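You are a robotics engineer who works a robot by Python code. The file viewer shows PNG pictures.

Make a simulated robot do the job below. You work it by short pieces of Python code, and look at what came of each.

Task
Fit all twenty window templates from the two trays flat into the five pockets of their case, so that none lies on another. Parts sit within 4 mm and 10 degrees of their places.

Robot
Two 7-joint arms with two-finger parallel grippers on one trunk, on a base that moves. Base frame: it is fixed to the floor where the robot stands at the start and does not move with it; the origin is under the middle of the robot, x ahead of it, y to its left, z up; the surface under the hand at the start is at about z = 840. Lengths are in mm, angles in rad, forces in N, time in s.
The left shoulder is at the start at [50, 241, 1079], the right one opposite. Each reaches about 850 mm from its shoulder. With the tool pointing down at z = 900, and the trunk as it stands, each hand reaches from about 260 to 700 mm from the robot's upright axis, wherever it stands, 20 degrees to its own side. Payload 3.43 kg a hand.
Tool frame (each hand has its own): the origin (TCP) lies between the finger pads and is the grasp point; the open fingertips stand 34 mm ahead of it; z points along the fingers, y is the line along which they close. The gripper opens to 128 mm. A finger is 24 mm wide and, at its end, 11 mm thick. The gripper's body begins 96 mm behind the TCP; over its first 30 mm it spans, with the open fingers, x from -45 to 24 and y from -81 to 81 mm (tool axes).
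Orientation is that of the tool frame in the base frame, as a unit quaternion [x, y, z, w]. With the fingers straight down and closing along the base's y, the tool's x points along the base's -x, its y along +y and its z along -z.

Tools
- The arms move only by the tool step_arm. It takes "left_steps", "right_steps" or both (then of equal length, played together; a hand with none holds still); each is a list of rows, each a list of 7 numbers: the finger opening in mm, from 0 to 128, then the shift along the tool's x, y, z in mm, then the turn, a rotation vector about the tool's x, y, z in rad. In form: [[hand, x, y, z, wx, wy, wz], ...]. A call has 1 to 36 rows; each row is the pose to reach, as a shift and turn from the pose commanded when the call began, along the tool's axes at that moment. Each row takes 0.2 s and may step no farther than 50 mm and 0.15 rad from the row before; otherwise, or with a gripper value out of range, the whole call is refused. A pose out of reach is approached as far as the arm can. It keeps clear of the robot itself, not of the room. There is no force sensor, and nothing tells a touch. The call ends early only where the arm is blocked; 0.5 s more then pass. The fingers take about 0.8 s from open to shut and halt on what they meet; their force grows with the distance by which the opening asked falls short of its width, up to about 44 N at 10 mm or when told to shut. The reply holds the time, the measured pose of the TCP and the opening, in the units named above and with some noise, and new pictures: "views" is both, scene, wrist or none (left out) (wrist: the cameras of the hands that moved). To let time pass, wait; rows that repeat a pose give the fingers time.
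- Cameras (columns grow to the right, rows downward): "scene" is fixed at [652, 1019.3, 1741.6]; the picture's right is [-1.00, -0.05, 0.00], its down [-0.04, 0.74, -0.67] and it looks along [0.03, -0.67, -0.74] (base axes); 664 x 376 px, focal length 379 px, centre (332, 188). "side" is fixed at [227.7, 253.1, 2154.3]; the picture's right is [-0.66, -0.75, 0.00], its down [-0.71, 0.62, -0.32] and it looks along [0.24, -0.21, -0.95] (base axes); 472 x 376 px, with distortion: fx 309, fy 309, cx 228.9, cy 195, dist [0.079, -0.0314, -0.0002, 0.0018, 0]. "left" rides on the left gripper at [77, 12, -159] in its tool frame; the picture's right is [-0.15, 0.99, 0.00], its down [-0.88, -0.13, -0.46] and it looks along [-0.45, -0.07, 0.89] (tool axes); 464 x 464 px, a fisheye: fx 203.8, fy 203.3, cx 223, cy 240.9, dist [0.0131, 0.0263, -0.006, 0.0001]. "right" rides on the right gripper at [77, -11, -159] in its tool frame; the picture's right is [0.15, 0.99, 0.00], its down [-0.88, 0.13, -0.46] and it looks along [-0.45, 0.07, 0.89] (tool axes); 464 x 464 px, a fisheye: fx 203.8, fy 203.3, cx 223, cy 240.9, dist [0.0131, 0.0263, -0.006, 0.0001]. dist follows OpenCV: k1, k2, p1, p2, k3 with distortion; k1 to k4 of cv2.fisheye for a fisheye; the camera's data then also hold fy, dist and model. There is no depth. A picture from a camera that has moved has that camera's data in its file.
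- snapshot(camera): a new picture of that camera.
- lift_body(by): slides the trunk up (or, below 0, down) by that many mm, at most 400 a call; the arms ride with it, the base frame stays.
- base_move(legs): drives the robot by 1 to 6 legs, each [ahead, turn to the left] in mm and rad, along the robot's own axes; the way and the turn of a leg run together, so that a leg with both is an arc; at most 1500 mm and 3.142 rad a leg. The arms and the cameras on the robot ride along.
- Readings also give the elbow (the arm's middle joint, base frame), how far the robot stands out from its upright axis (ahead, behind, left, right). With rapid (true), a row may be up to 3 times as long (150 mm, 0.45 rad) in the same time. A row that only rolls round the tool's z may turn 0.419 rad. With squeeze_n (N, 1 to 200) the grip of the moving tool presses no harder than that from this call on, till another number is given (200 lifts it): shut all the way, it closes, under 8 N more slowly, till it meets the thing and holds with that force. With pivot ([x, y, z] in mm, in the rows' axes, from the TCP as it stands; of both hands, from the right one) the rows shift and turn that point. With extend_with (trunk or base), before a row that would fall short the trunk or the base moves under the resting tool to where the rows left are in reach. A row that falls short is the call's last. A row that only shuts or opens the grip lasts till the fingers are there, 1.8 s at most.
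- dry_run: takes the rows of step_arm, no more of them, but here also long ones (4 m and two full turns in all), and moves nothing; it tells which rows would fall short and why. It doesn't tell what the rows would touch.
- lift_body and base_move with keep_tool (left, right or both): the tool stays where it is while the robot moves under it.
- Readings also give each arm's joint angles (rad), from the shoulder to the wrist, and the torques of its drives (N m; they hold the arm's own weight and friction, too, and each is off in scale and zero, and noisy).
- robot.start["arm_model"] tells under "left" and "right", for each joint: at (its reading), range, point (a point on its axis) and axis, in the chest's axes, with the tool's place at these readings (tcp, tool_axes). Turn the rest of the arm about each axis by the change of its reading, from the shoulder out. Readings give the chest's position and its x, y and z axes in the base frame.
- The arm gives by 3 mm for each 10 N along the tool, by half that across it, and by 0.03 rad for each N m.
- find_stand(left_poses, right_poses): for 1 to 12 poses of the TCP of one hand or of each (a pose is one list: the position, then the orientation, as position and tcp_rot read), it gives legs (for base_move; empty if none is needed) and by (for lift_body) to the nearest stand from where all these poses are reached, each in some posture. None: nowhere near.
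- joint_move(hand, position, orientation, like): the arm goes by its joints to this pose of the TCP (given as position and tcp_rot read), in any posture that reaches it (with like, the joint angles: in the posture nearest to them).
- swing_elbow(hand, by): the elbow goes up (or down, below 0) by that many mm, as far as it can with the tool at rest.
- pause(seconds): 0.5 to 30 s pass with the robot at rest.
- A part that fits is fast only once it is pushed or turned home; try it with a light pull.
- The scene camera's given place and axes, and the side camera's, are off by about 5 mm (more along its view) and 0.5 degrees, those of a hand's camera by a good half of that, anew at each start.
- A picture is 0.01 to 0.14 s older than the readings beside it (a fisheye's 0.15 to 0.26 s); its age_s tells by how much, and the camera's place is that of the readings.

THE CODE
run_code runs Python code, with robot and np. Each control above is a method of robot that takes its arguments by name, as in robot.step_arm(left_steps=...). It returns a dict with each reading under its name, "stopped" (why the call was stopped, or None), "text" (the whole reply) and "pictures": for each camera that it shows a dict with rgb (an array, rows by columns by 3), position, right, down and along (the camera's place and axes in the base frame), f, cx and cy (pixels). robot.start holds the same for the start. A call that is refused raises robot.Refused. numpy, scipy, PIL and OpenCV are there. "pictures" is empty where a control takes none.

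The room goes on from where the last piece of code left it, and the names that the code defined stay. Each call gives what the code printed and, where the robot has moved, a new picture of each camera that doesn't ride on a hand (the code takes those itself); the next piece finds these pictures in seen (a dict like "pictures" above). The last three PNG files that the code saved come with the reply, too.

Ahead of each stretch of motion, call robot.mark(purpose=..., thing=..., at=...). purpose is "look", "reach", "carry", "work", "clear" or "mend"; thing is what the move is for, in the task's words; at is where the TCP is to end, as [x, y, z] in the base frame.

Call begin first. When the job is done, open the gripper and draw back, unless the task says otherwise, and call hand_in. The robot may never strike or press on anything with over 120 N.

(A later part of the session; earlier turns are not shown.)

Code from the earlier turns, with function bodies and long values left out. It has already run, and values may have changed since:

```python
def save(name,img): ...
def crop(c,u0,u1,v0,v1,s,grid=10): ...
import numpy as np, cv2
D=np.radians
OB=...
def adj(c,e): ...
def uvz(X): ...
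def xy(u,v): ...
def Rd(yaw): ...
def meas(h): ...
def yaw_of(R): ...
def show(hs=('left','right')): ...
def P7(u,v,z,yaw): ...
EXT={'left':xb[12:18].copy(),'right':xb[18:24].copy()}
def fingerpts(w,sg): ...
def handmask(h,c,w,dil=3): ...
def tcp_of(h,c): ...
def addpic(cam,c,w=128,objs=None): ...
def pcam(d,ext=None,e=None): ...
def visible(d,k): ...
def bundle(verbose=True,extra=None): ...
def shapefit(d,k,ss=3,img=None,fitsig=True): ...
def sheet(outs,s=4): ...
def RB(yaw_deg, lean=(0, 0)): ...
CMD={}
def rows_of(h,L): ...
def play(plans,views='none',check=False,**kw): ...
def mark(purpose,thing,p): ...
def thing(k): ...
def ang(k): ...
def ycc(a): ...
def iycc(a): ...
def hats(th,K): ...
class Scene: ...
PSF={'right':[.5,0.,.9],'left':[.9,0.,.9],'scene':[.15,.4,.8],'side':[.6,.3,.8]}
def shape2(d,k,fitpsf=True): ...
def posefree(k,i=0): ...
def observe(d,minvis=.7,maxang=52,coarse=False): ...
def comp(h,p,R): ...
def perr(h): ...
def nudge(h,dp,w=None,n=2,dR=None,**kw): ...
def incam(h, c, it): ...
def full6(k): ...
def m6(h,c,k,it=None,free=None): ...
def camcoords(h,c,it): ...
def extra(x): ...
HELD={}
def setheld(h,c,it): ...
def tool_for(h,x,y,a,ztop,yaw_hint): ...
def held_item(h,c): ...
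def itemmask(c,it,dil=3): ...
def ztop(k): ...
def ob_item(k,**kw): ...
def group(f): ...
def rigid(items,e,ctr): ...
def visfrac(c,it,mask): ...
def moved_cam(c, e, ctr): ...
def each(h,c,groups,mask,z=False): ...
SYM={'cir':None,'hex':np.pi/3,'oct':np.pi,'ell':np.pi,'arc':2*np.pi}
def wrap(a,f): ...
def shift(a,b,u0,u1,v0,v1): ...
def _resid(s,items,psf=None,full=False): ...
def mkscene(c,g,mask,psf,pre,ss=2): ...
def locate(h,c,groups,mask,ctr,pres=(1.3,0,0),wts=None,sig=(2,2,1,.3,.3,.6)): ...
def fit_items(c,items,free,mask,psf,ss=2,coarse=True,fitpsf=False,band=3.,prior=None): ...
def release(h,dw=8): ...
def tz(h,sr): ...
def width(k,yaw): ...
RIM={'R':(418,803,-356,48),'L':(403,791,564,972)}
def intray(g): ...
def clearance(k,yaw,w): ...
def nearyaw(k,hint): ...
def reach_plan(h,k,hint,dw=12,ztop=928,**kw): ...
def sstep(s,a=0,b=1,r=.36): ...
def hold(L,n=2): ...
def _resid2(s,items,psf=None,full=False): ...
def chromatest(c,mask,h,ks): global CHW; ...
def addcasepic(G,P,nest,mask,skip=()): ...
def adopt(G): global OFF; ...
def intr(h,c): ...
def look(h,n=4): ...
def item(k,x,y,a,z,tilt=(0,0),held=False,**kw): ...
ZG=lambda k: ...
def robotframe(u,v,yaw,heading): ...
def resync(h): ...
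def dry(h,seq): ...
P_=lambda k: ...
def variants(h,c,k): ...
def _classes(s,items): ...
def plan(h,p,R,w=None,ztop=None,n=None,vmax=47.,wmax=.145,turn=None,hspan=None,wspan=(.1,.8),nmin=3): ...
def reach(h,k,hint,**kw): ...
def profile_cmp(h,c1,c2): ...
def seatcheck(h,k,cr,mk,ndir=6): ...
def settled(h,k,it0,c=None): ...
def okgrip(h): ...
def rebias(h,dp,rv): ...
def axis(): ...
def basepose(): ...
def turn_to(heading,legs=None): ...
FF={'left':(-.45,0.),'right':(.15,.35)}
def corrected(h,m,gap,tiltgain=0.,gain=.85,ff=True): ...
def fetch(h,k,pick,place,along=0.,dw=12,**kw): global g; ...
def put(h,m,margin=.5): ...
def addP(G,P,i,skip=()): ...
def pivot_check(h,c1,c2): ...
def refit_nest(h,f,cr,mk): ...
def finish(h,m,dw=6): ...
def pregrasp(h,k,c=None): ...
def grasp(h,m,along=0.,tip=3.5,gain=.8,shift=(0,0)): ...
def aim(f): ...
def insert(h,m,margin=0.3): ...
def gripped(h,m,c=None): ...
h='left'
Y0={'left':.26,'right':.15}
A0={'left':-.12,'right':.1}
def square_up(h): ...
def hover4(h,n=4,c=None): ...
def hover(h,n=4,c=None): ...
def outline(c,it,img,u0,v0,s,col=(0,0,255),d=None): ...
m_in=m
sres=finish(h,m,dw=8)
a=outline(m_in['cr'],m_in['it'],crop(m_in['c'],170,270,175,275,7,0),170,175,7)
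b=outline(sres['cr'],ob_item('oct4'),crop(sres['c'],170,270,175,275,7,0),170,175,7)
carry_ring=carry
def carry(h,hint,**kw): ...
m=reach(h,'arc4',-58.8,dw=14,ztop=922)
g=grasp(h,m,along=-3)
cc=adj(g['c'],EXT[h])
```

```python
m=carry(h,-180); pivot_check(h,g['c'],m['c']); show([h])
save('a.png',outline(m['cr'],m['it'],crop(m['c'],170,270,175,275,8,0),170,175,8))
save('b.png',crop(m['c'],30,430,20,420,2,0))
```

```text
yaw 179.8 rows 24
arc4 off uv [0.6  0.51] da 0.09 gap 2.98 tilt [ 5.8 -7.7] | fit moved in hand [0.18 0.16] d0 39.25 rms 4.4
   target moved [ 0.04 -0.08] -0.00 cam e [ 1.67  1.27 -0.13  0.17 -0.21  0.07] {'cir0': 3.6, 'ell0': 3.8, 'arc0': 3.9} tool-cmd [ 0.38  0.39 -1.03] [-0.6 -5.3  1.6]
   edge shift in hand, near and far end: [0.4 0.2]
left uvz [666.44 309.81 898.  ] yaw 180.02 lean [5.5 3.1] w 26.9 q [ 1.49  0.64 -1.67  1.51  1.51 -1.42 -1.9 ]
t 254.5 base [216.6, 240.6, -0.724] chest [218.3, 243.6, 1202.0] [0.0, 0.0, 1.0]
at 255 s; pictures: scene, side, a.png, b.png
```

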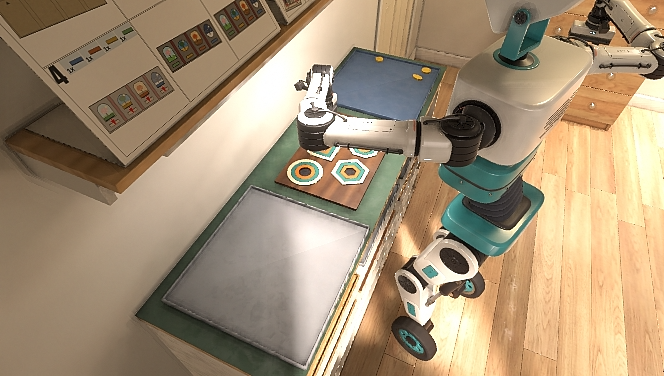

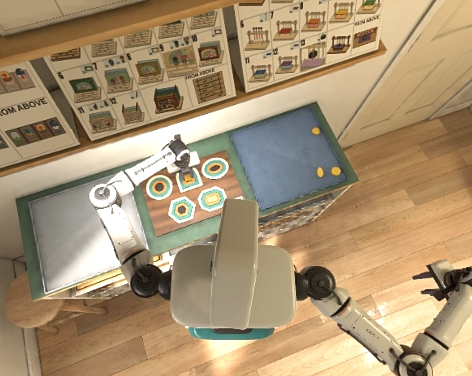

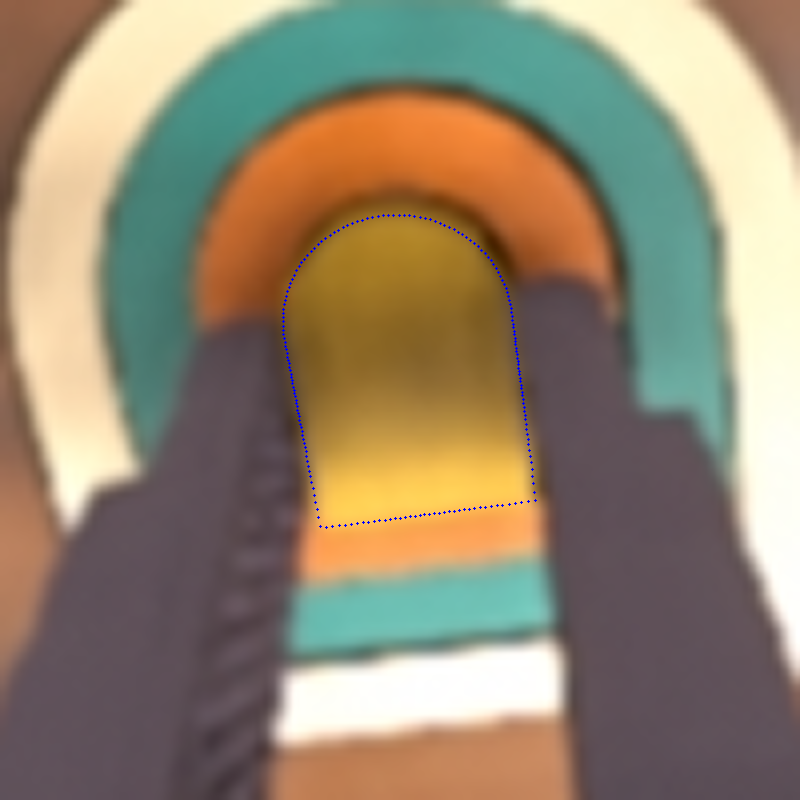

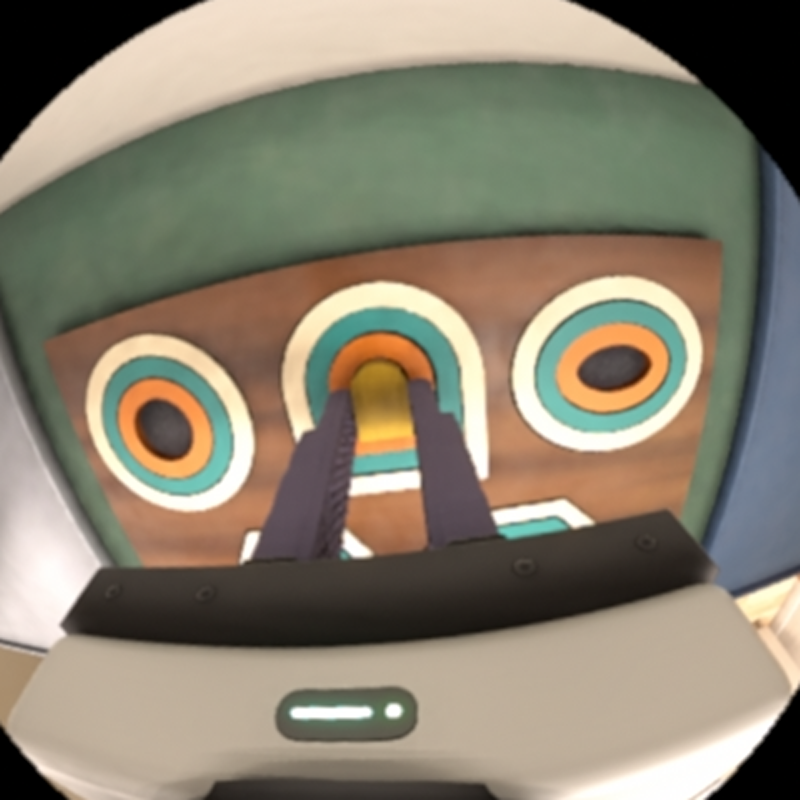

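```python
m=put(h,m,0.8)
save('a.png',outline(m['cr'],m['it'],crop(m['c'],170,270,175,275,8,0),170,175,8))
```

```text
arc4 off uv [0.11 0.44] da 0.09 gap -3.23 tilt [ 6.2 -6.2] | fit moved in hand [0.17 0.07] d0 39.33 rms 4.4
   target moved [0.02 0.01] 0.00 cam e [ 0.91 -0.01  0.47  0.1  -0.22  0.22] {'cir0': 3.7, 'ell0': 4.0, 'arc0': 3.7} tool-cmd [ 0.43  0.84 -1.71] [-0.2 -3.8  2.5]
   tips over rim 0.11
   edge shift in hand, near and far end: [-0.65 -0.05]
CHECK the entry
at 256 s; pictures: scene, side, a.png
```

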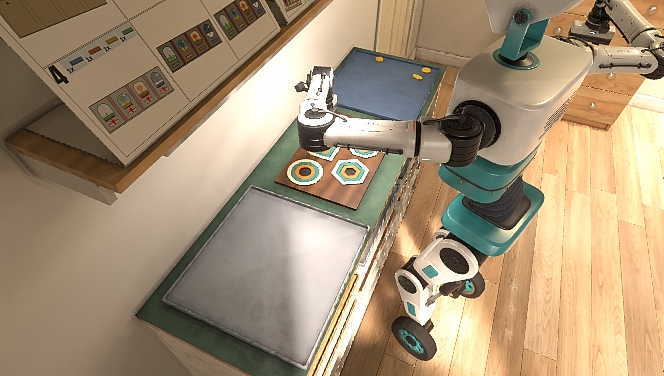

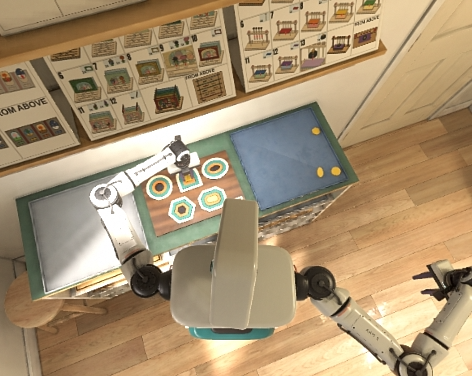

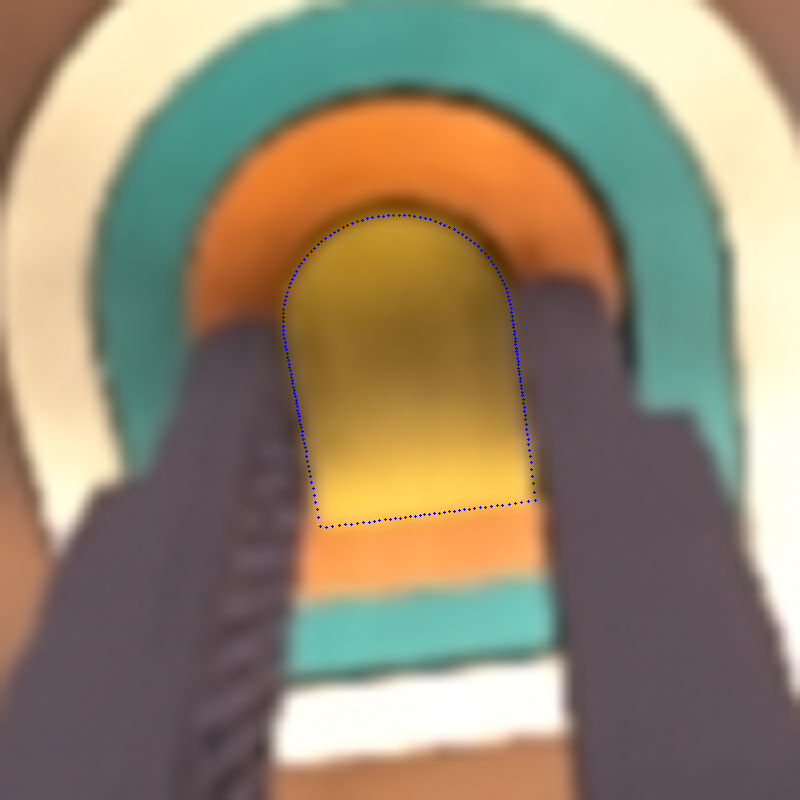

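```python
m_in=m
sres=finish(h,m,dw=8); print(sres['ok'])
a=outline(m_in['cr'],m_in['it'],crop(m_in['c'],170,270,175,275,7,0),170,175,7)
b=outline(sres['cr'],ob_item('arc4'),crop(sres['c'],170,270,175,275,7,0),170,175,7)
save('a.png',np.concatenate([a,b],1))
```

```text
arc4 lies: off pocket uv [0.27 0.28] da -0.16 | off its neighbour [-0.86  0.67] dz 0.67 rms 4.5 {'cir0': 3.3, 'ell0': 3.6, 'arc0': 3.9}
   nest [('arc1', [0.5, -1.2], 0.2), ('arc2', [2.1, -1.1], -0.2), ('arc3', [1.2, -0.4], 0.3), ('arc4', [0.3, 0.3], -0.2)] rms 4.0
True
at 257 s; pictures: scene, side, a.png
```

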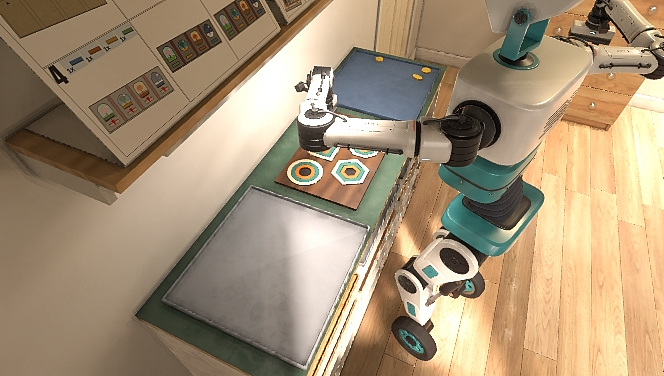

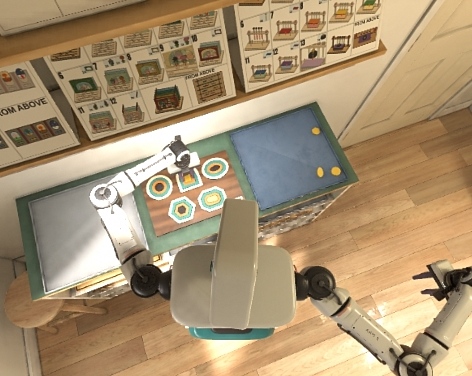

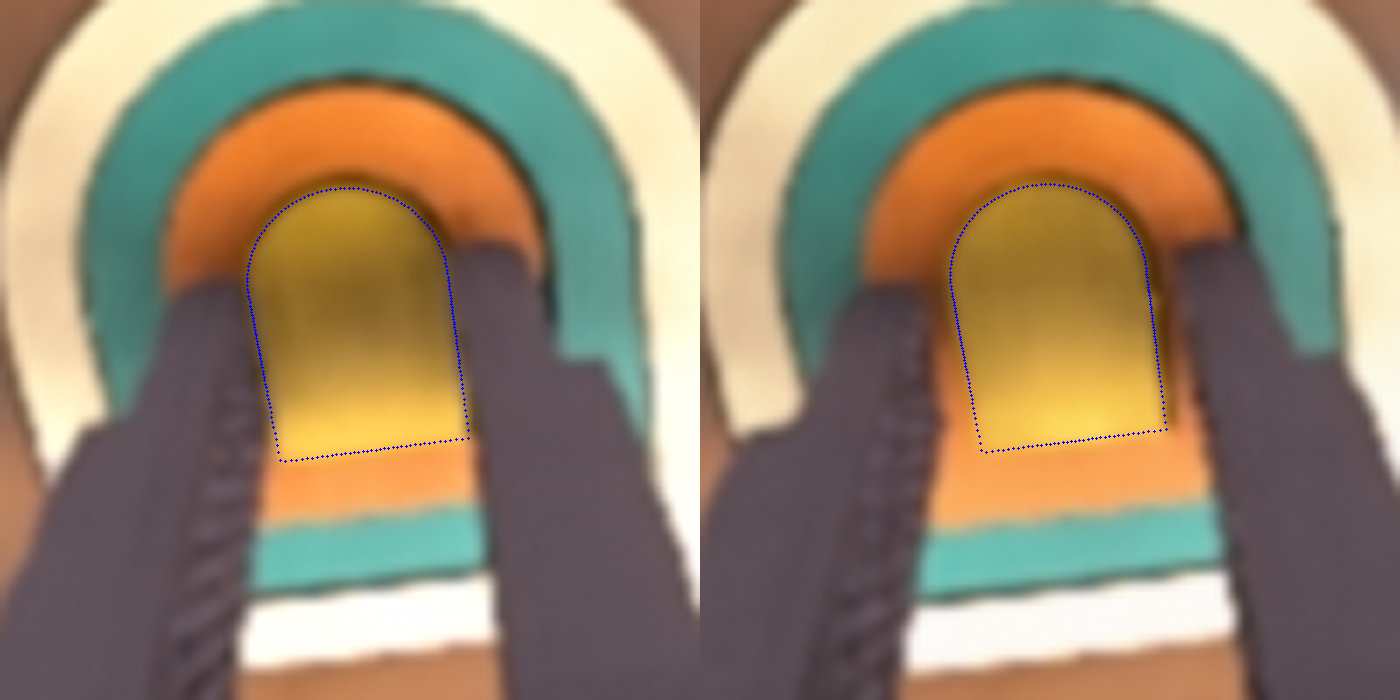

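```python
p=np.r_[xy(490,400),1000]
L=plan('left',p,RB(-130),60,hspan=(.25,1),nmin=9,wspan=(.3,.9)); print(len(L),[round(q[2]) for q,_,_ in L],[uvz(q)[:2].round().tolist() for q,_,_ in L])
mark('clear',thing('arc4'),p); play({'left':L},check=True)
mark('reach',thing('ell4'),np.r_[OB['ell4'][:2],ZG('ell4')])
r=turn_to(30); print(r.get('stopped')); show(['left','right'])
```

```text
14 [892, 894, 900, 910, 922, 934, 946, 958, 970, 982, 991, 997, 1000, 1000] [[666.0, 307.0], [666.0, 307.0], [666.0, 307.0], [666.0, 307.0], [662.0, 309.0], [648.0, 317.0], [625.0, 329.0], [598.0, 343.0], [571.0, 357.0], [544.0, 371.0], [518.0, 385.0], [500.0, 395.0], [491.0, 399.0], [490.0, 400.0]]
left reading-cmd [-0.4 -1.5 -1.1] [-0.3 -2.8 -0.1]
right reading-cmd [ 1.  -2.4 -0.6] [0.  0.  5.3]
base [116.19 304.78] 30.224620501606253
None
left uvz [280.03 652.6  999.  ] yaw -79.30 lean [2.7 0.8] w 59.9 q [ 1.72  1.06 -1.59  2.36  1.7  -1.59 -0.62]
right uvz [ 506.42 -243.27  999.2 ] yaw -39.36 lean [0. 0.] w 41.1 q [ 1.64  2.38 -1.46  1.71 -1.6   1.74 -2.59]
t 263.3 base [221.0, 242.9, 0.161] chest [217.7, 242.9, 1199.4] [0.0001, -0.0001, 1.0]
at 263 s; pictures: scene, side
```

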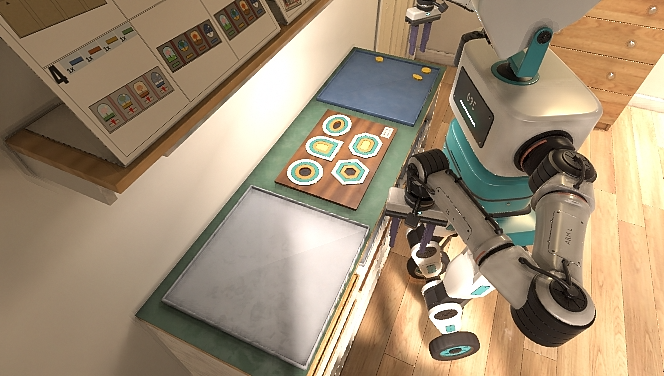

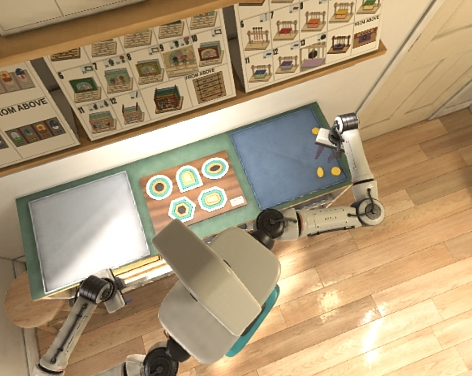

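```python
h='right'
print(RIM, [j['range'] for j in robot.start['arm_model']['right']['joints']] if 'joints' in robot.start['arm_model']['right'] else robot.start['arm_model']['right'].keys())
c=look(h); save('a.png',crop(c,0,464,0,464,2,0))
print('cir4',[(y,clearance('cir4',y,39.2+9)) for y in range(-180,1,15)])
print('hex4',[(y,clearance('hex4',y,32.6+10)) for y in (-12.4,-72.4,-132.4)])
print('ell4',[(y,clearance('ell4',y,25.6+12)) for y in (-19,)])
print('ell -19',dry(h,[(xy(488,-259),905,-19),(xy(488,-259),883,-19)]))
print('hex -72',dry(h,[(xy(684,-330),922,-72.4),(xy(684,-330),883,-72.4)]))
print('hex -132',dry(h,[(xy(684,-330),922,-132.4),(xy(684,-330),883,-132.4)]))
```

```text
{'R': (418, 803, -356, 48), 'L': (403, 791, 564, 972)} dict_keys(['at', 'range', 'point', 'axis', 'slides', 'tcp', 'tool_axes'])
cir4 [(-180, ('rim', -5.4)), (-165, ('rim', -7.3)), (-150, ('rim', -6.7)), (-135, ('rim', -3.6)), (-120, ('rim', 1.8)), (-105, ('rim', 9.1)), (-90, ('rim', 15.0)), (-75, ('rim', 9.1)), (-60, ('rim', 1.8)), (-45, ('rim', -3.6)), (-30, ('rim', -6.7)), (-15, ('rim', -7.3)), (0, ('rim', -5.4))]
hex4 [(-12.4, ('rim', -8.2)), (-72.4, ('rim', 4.7)), (-132.4, ('rim', -4.7))]
ell4 [(-19, ('cir4', 20.6))]
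ell -19 every row is in reach
hex -72 every row is in reach
hex -132 every row is in reach
at 263 s; pictures: scene, side, a.png
```

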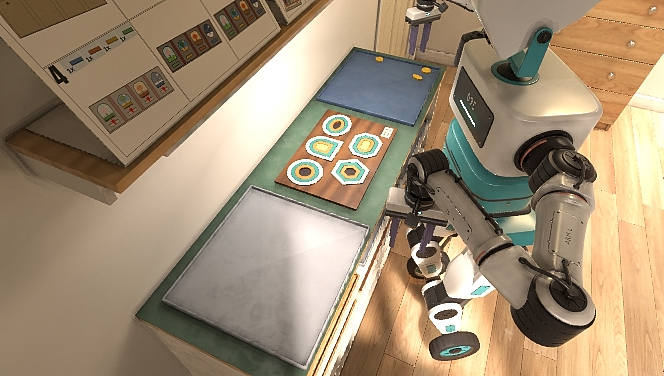

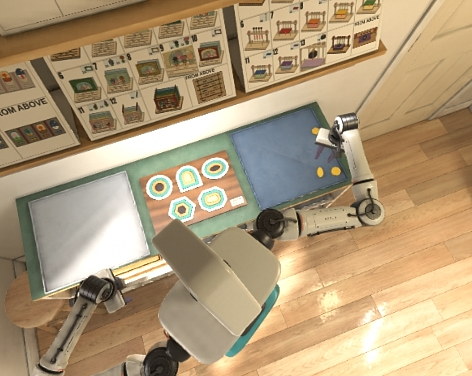

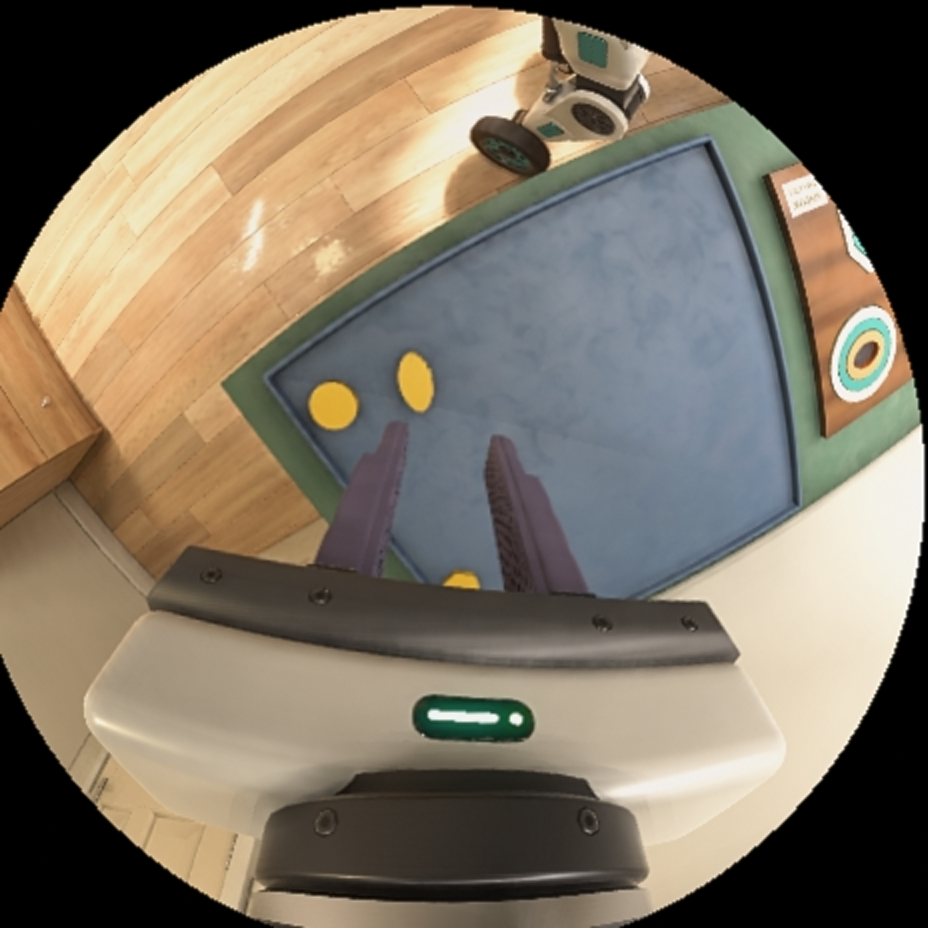

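```python
def square_up(h):
    H=HELD[h]; k=H['k']; H['p'][1]=Y0[h]
    if k[:3] not in('cir','ell'):
        c=dict(tp=np.zeros(3),tR=Rd(0)); it=held_item(h,c); s=min(SYM[k[:3]],np.pi)
        it['a']-=(it['a']-0+s/2)%s-s/2-D(A0[h]); setheld(h,c,it)
h='right'; FF['right']=(0.1,0.1)
m=fetch(h,'ell4',-19,-90,ztop=None,hspan=(0,.7),nmin=9)
a=outline(adj(g['c'],EXT[h]),held_item(h,g['c']),crop(g['c'],175,275,175,275,7,0),175,175,7) if h in HELD else None
if a is not None and 'gap' in m: save('a.png',np.concatenate([a,outline(m['cr'],m['it'],crop(m['c'],175,275,175,275,7,0),175,175,7)],1))
```

```text
ell4 yaw -19.0 open 37.5 clear ('cir4', 20.6)
rows 10
ell4 part off uv [1.09 2.44] da -0.47 tips over floor 16.49 (picture 14.47 reading 17.07 cmd 18.30; own size dz -0.08) lean [-4.7 -2. ] rms 3.2 e [ 0.93  2.39  3.08 -0.05  0.    0.31] {'ell4': 3.5, 'cir4': 2.7}
ell4 held: opening 23.5 expected 25.5 in tool [ 0.72 -0.1  30.49] stands out 4.29 (own 3.29 tray 2.31 reading 6.12 cmd 3.25) rms 3.7 1 size [-0.15] angle in hand -4.69
yaw -84.9 rows 20
ell4 off uv [-3.25  1.25] da -0.23 gap 3.54 tilt [-10.   -0.6] | fit moved in hand [0.78 0.39] d0 39.69 rms 4.5
   target moved [0.02 0.03] 0.18 cam e [ 1.55 -0.69 -0.62  0.44 -0.22  0.39] {'cir0': 5.0, 'ell0': 4.3, 'hex0': 3.6, 'oct0': 4.7, 'arc0': 6.3} tool-cmd [-3.16  1.03 -0.45] [-6.6  3.5 -0.8]
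   edge shift in hand, near and far end: [ 0.15 -1.05]
right uvz [666.73 177.63 898.1 ] yaw -84.69 lean [ 0.6 -2.8] w 23.5 q [ 1.31  1.29 -1.48  1.87 -1.69  1.44 -0.55]
t 271.7 base [221.0, 242.9, 0.161] chest [217.8, 243.7, 1202.9] [0.0, 0.0, 1.0]
at 272 s; pictures: scene, side, b.png, a.png
```

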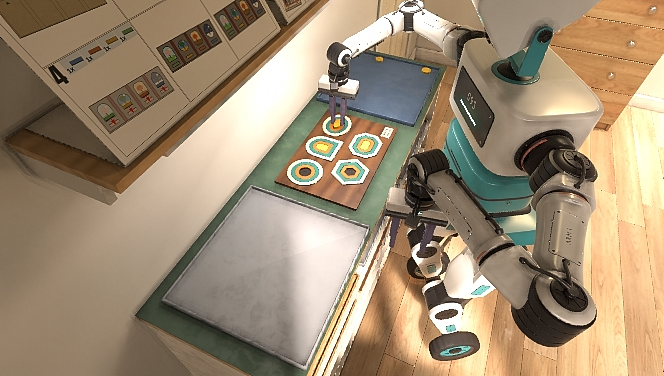

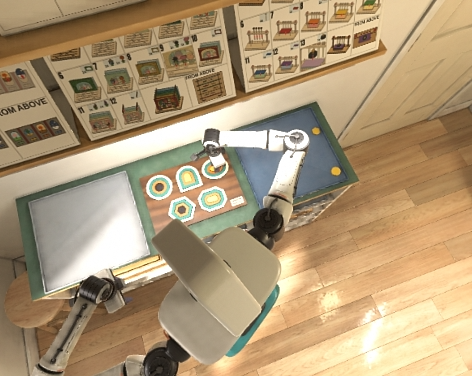

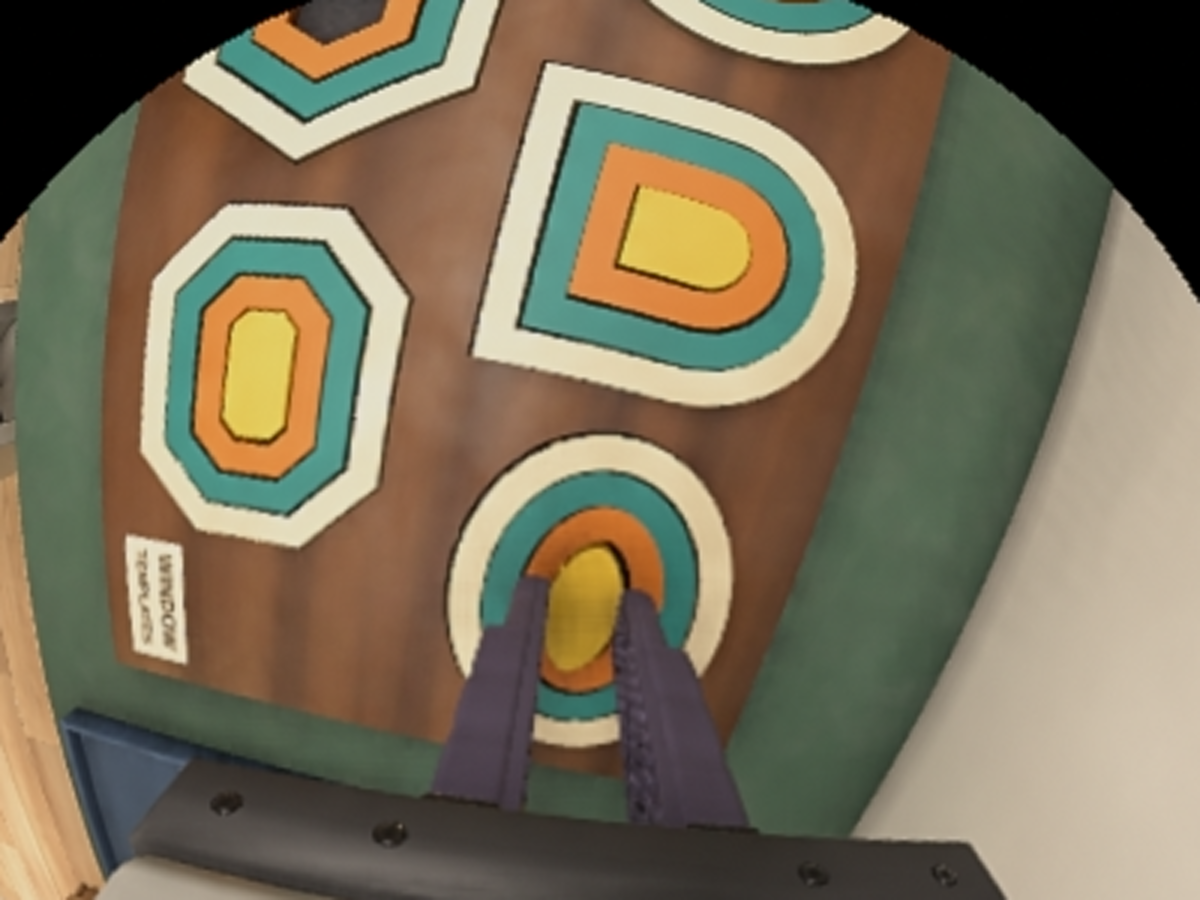

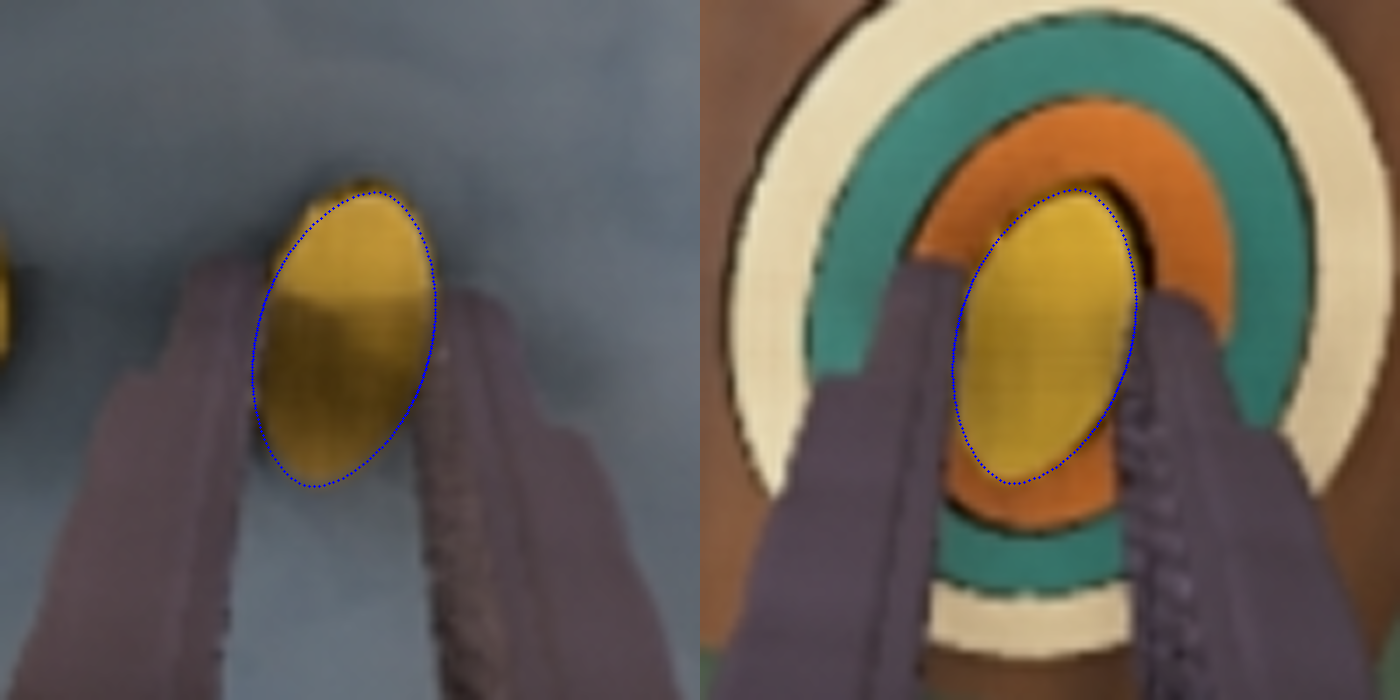

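```python
c=look(h,8); m=hover(h,c=c)
gs=group('ell'); i=len(gs)
for dil in (3,2,1):
    mk=handmask(h,c,c['w'],dil)
    for fr in ([(i,'x'),(i,'y'),(i,'a'),(i,'d0')],[(i,'x'),(i,'y'),(i,'a'),(i,'z')]):
        o=fit_items(m['cr'],gs+[m['it']],fr,mk,PSF[h],coarse=False); it=o['items'][-1]
        X=m['tR'].inv().apply(np.array([it['x'],it['y'],it['z']])-m['tp'])
        print(dil,fr[-1][1],X.round(2),'ang %.2f'%np.degrees((it['a']-yaw_of(m['tR'])+np.pi/2)%np.pi-np.pi/2),'d0 %.2f'%it['d0'],'rms %.2f'%o['rms'])
    if dil==2: o2=fit_items(m['cr'],gs+[m['it']],[(i,'x'),(i,'y'),(i,'a'),(i,'d0')],mk,PSF[h],coarse=False)
b=crop(c,200,250,192,252,16,0); b=outline(m['cr'],m['it'],b,200,192,16); b=outline(m['cr'],o2['items'][-1],b,200,192,16,(255,0,0),o2['items'][-1]['d0'])
save('a.png',b)
```

```text
ell4 off uv [-3.25  1.25] da -0.24 gap 3.54 tilt [-10.   -0.6] | fit moved in hand [0.78 0.39] d0 39.69 rms 4.7
   target moved [0.03 0.03] 0.19 cam e [ 1.55 -0.69 -0.61  0.44 -0.22  0.39] {'cir0': 5.2, 'ell0': 4.4, 'hex0': 3.7, 'oct0': 4.9, 'arc0': 6.5} tool-cmd [-3.16  1.03 -0.46] [-6.6  3.5 -0.8]
3 d0 [ 1.37 -0.03 30.49] ang -7.54 d0 39.59 rms 4.55
3 z [ 1.81 -0.11 29.31] ang -7.60 d0 39.69 rms 4.55
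2 d0 [ 1.33 -0.05 30.49] ang -7.53 d0 39.56 rms 4.57
2 z [ 1.82 -0.1  29.28] ang -7.54 d0 39.69 rms 4.57
1 d0 [ 1.34  0.01 30.49] ang -7.36 d0 39.57 rms 4.58
1 z [ 1.86 -0.08 29.09] ang -7.48 d0 39.69 rms 4.58
at 272 s; pictures: a.png
```

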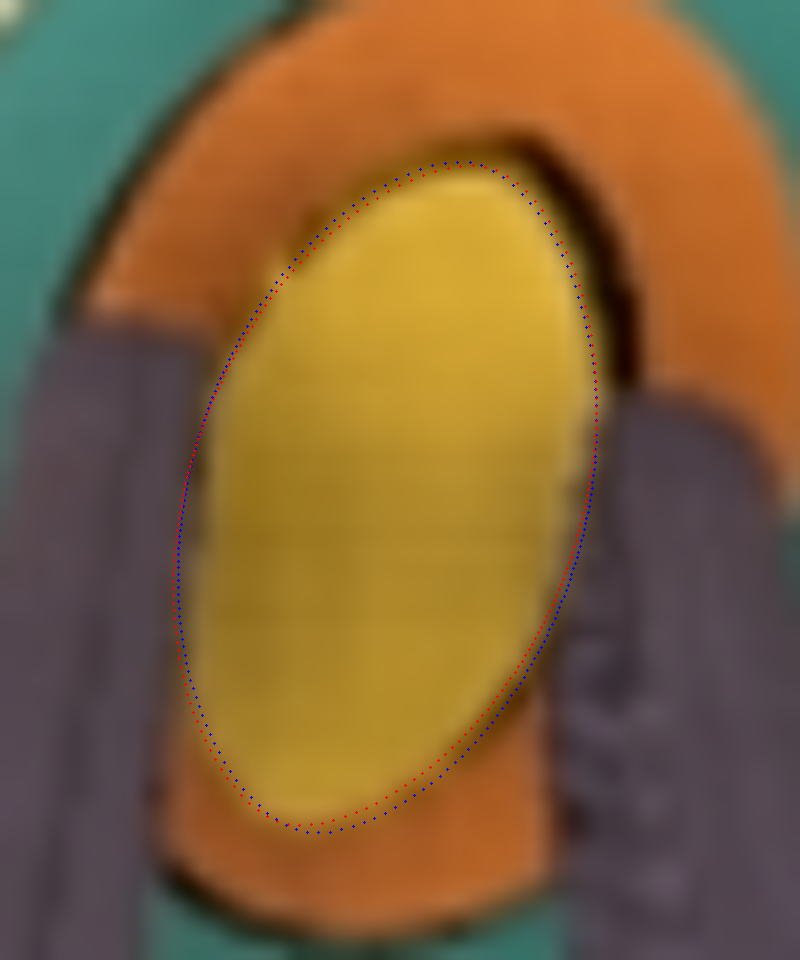

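```python
c0=dict(tp=np.zeros(3),tR=Rd(0)); it=held_item(h,c0)
it['a']-=(it['a']+np.pi/2)%np.pi-np.pi/2-D(-7.4); setheld(h,c0,it); HELD[h]['p']=np.array([1.5,.1,30.05])
m=hover(h,c=c)
m['da']*=1/.6*.97
p,R=corrected(h,m,1.6,gain=1.,ff=False)
play({h:hold(plan(h,p,R,n=3),1)}); m0=m; m=hover(h,8); pivot_check(h,m0['c'],m['c'])
def angfit(h,m):
    k=HELD[h]['k']; gs=group(k[:3]); i=len(gs); mk=handmask(h,m['c'],m['c']['w'],2)
    o=fit_items(m['cr'],gs+[m['it']],posefree(k,i)+[(i,'d0')],mk,PSF[h],coarse=False); it=o['items'][-1]
    X=m['tR'].inv().apply(np.array([it['x'],it['y'],it['z']])-m['tp']); s=min(SYM[k[:3]] or np.pi,np.pi)
    print('   free fit in hand',X.round(2),'ang %.2f'%np.degrees((it['a']-yaw_of(m['tR'])+s/2)%s-s/2),'d0 %.2f'%it['d0'])
angfit(h,m)
save('a.png',outline(m['cr'],m['it'],crop(m['c'],185,265,182,262,11,0),185,182,11))
```

```text
ell4 off uv [-3.28  1.58] da -2.85 gap 3.97 tilt [-10.   -0.6] | fit moved in hand [ 0.01 -0.19] d0 39.61 rms 4.5
   target moved [0.03 0.02] 0.10 cam e [ 1.54 -0.69 -0.61  0.44 -0.22  0.39] {'cir0': 5.2, 'ell0': 4.4, 'hex0': 3.7, 'oct0': 4.8, 'arc0': 6.5} tool-cmd [-3.16  1.04 -0.46] [-6.6  3.5 -0.8]
ell4 off uv [-0.35 -0.4 ] da -0.25 gap 1.01 tilt [-10.1  -1.8] | fit moved in hand [-0.09 -0.15] d0 39.68 rms 4.5
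   target moved [-0.06  0.07] -0.04 cam e [ 2.53 -0.61 -0.47  0.38 -0.08  1.33] {'cir0': 4.9, 'ell0': 4.4, 'hex0': 3.5, 'oct0': 4.4, 'arc0': 6.2} tool-cmd [-3.63  0.74 -1.05] [-6.9  2.5 -6.1]
   edge shift in hand, near and far end: [0.05 0.  ]
   free fit in hand [ 1.39 -0.06 30.05] ang -7.66 d0 39.66
at 273 s; pictures: scene, side, a.png
```

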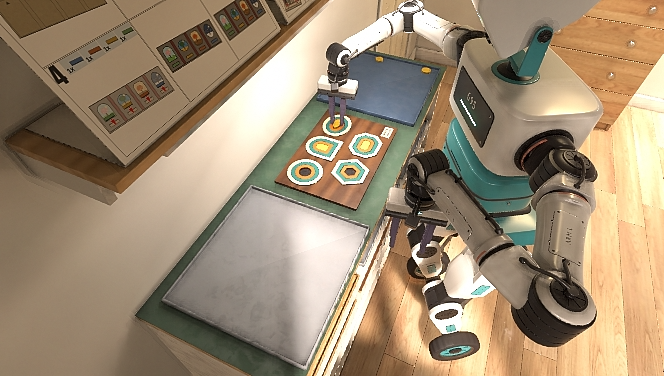

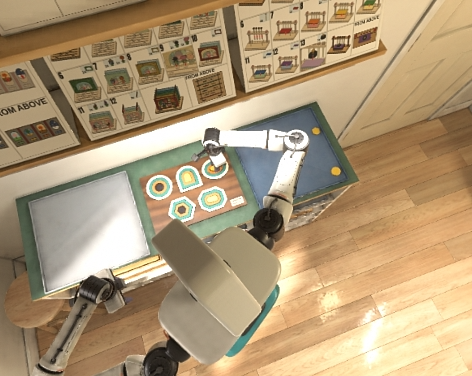

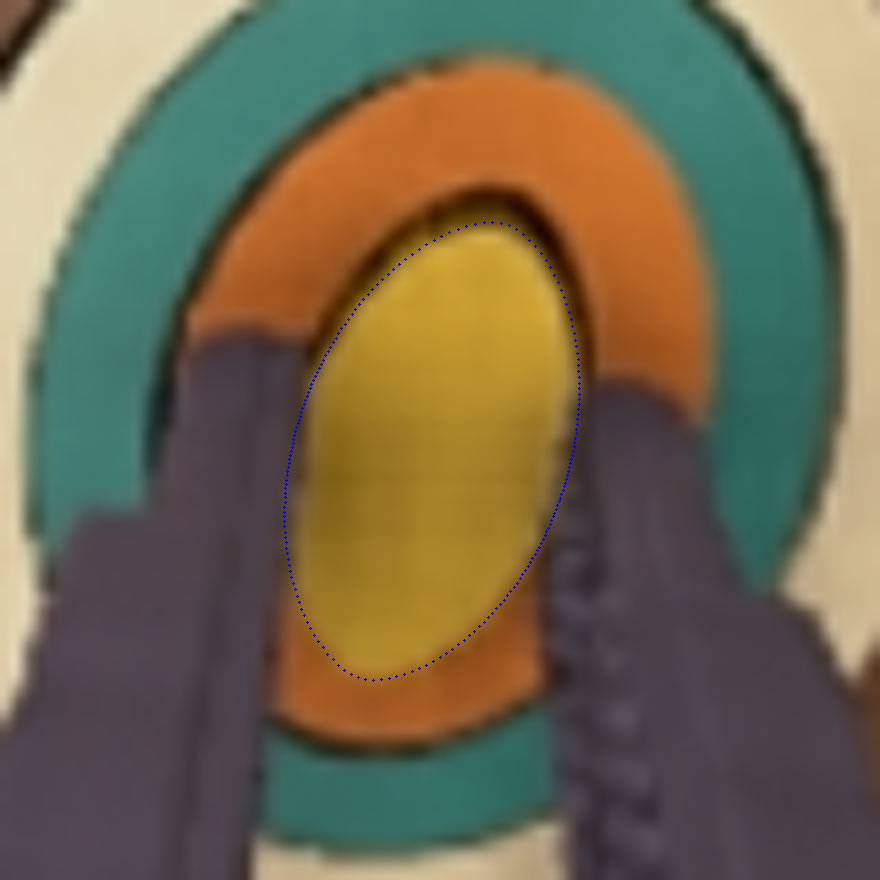

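```python
m=put(h,m,1.0); angfit(h,m)
save('a.png',outline(m['cr'],m['it'],crop(m['c'],185,265,182,262,11,0),185,182,11))
```

```text
ell4 off uv [0.77 0.04] da -0.01 gap -2.99 tilt [-9.4 -1. ] | fit moved in hand [-0.15 -0.22] d0 39.61 rms 4.3
   target moved [0.26 0.2 ] 0.04 cam e [ 1.05 -0.81 -0.45  0.41 -0.25  0.49] {'cir0': 4.9, 'ell0': 4.3, 'hex0': 3.8, 'oct0': 4.6, 'arc0': 6.5} tool-cmd [-2.57  0.9  -1.19] [-6.2  3.3 -3.1]
   tips over rim 0.86
   edge shift in hand, near and far end: [0. 0.]
entered
   free fit in hand [ 1.36 -0.14 30.05] ang -7.84 d0 39.59
at 274 s; pictures: scene, side, a.png
```

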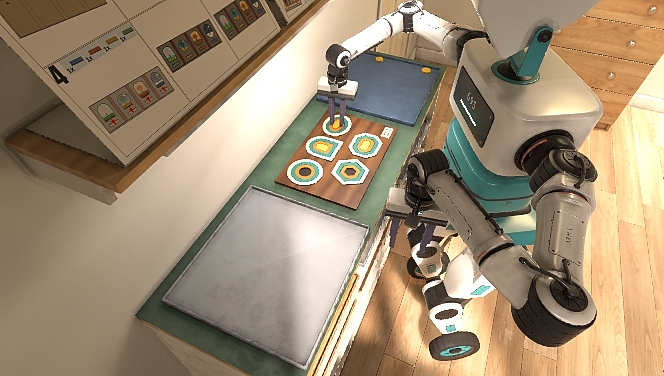

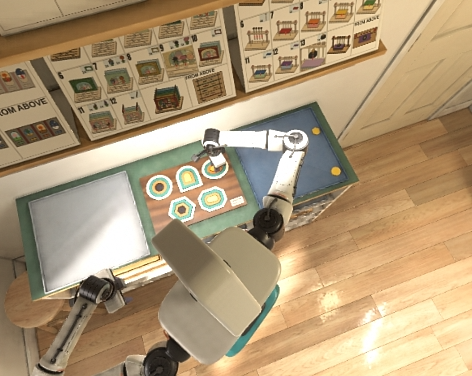

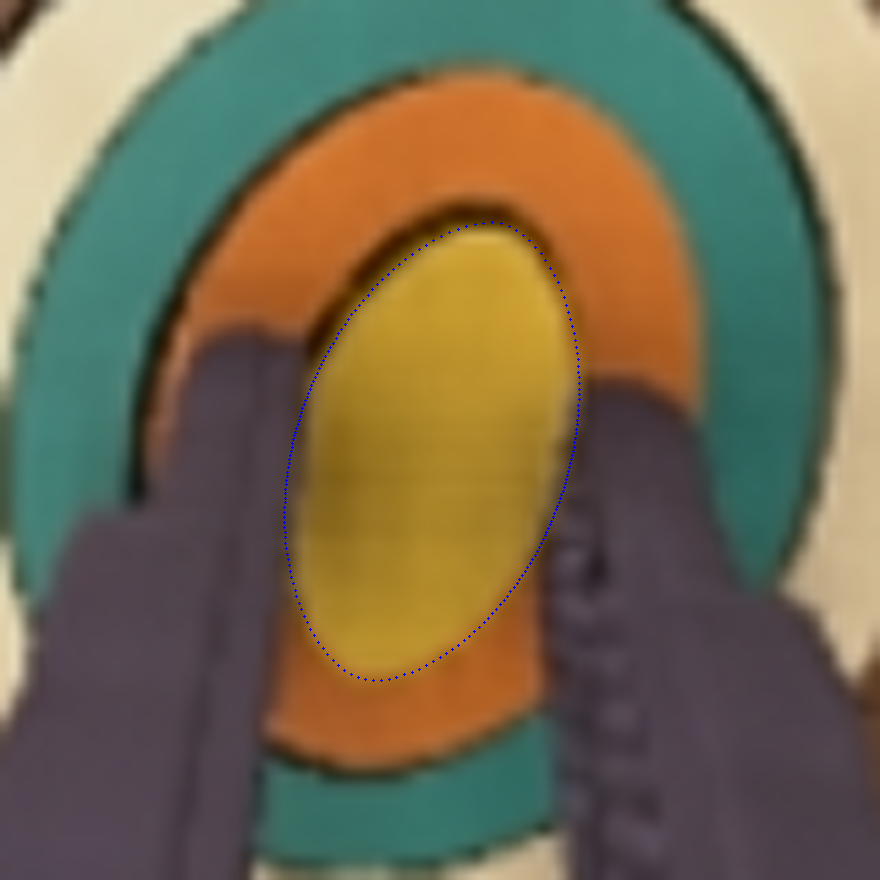

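```python
m_in=m
sres=finish(h,m,dw=9); print(sres['ok'])
a=outline(m_in['cr'],m_in['it'],crop(m_in['c'],175,275,175,275,7,0),175,175,7)
b=outline(sres['cr'],ob_item('ell4'),crop(sres['c'],175,275,175,275,7,0),175,175,7)
save('a.png',np.concatenate([a,b],1))
for y in (-90,-45,0): print(y,dry(h,[(xy(600,0),922,-85),(xy(468,-326),922,-90),(xy(468,-326),883,-90),(xy(560,0),922,(y-90)/2),(xy(667.8,439.5),922,y),(xy(667.8,439.5),892,y)]))
print(uvz(CMD[h]['p']),uvz(meas(h)[0]))
```

```text
ell4 lies: off pocket uv [2.22 0.06] da 0.47 | off its neighbour [ 1.42 -0.79] dz -0.00 rms 4.3 {'cir0': 4.7, 'hex0': 3.6, 'oct0': 4.4, 'arc0': 6.4, 'ell0': 4.2}
   nest [('ell1', [0.4, 0.1], -1.9), ('ell2', [-0.3, -0.0], -1.7), ('ell3', [0.8, 0.8], -0.7), ('ell4', [2.2, 0.1], 0.5)] rms 4.3
True
-90 every row is in reach
-45 every row is in reach
0 every row is in reach
[672.22 176.04 891.72] [670.14 176.27 890.  ]
at 275 s; pictures: scene, side, a.png
```

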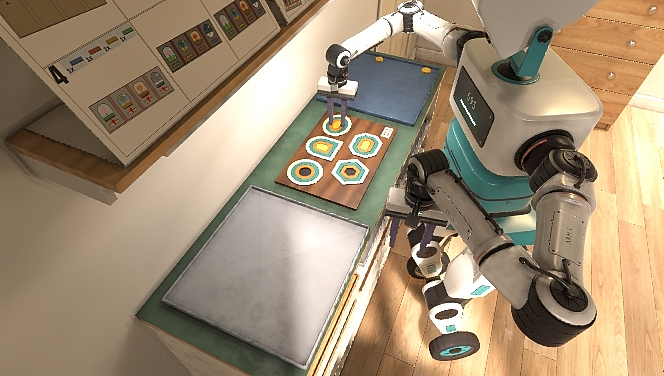

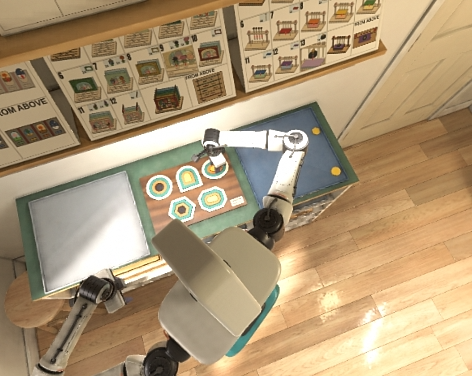

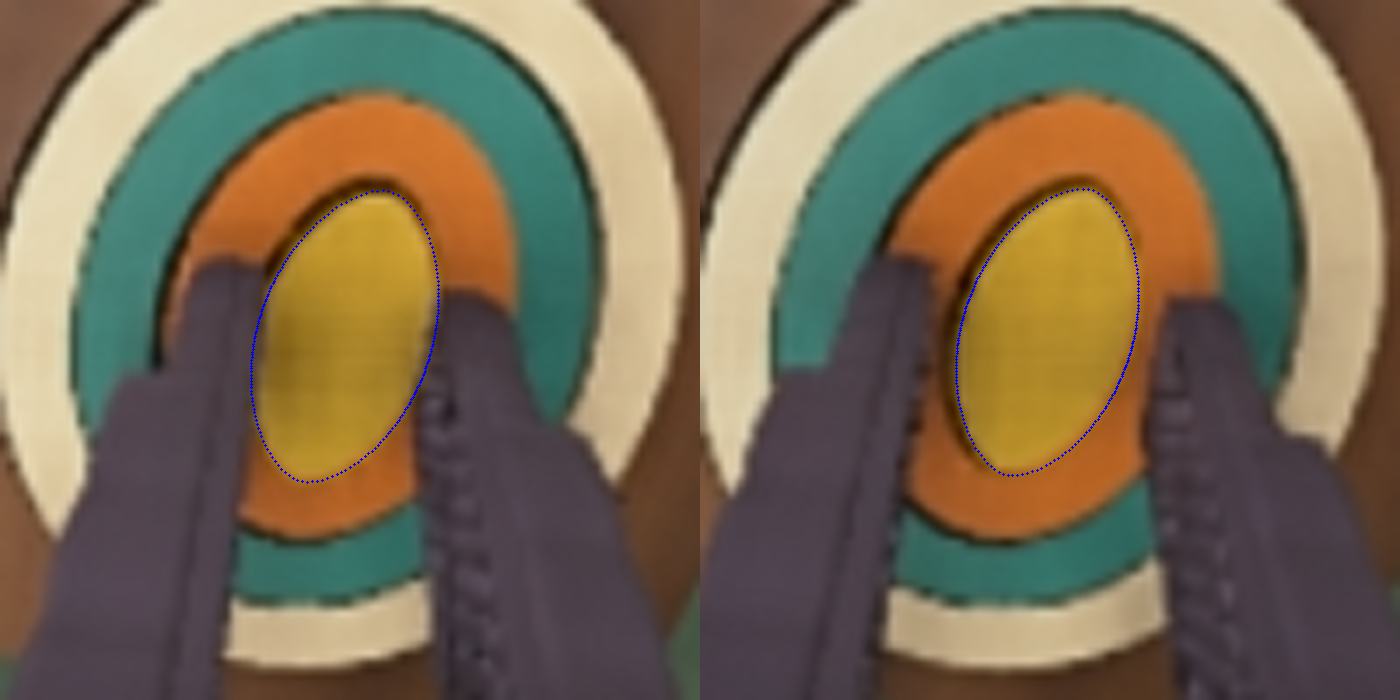

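```python
rebias(h,(-1.8,-.6,-1.3),(-4,3.5,-1))
m=reach(h,'cir4',-90,dw=12,ztop=922)
save('a.png',outline(m['cr'],m['it'],crop(m['c'],150,300,140,290,6,0),150,140,6))
```

```text
cir4 yaw -90.0 open 51.1 clear ('rim', 13.5)
rows 21
cir4 part off uv [-3.53  1.22] da 0.00 tips over floor 17.55 (picture 17.84 reading 16.67 cmd 18.30; own size dz 2.99) lean [6.2 2.7] rms 3.3 e [-0.08  0.27 -1.36 -0.    0.17  0.05] {'cir4': 3.3, 'hex4': 3.5}
at 279 s; pictures: scene, side, a.png
```

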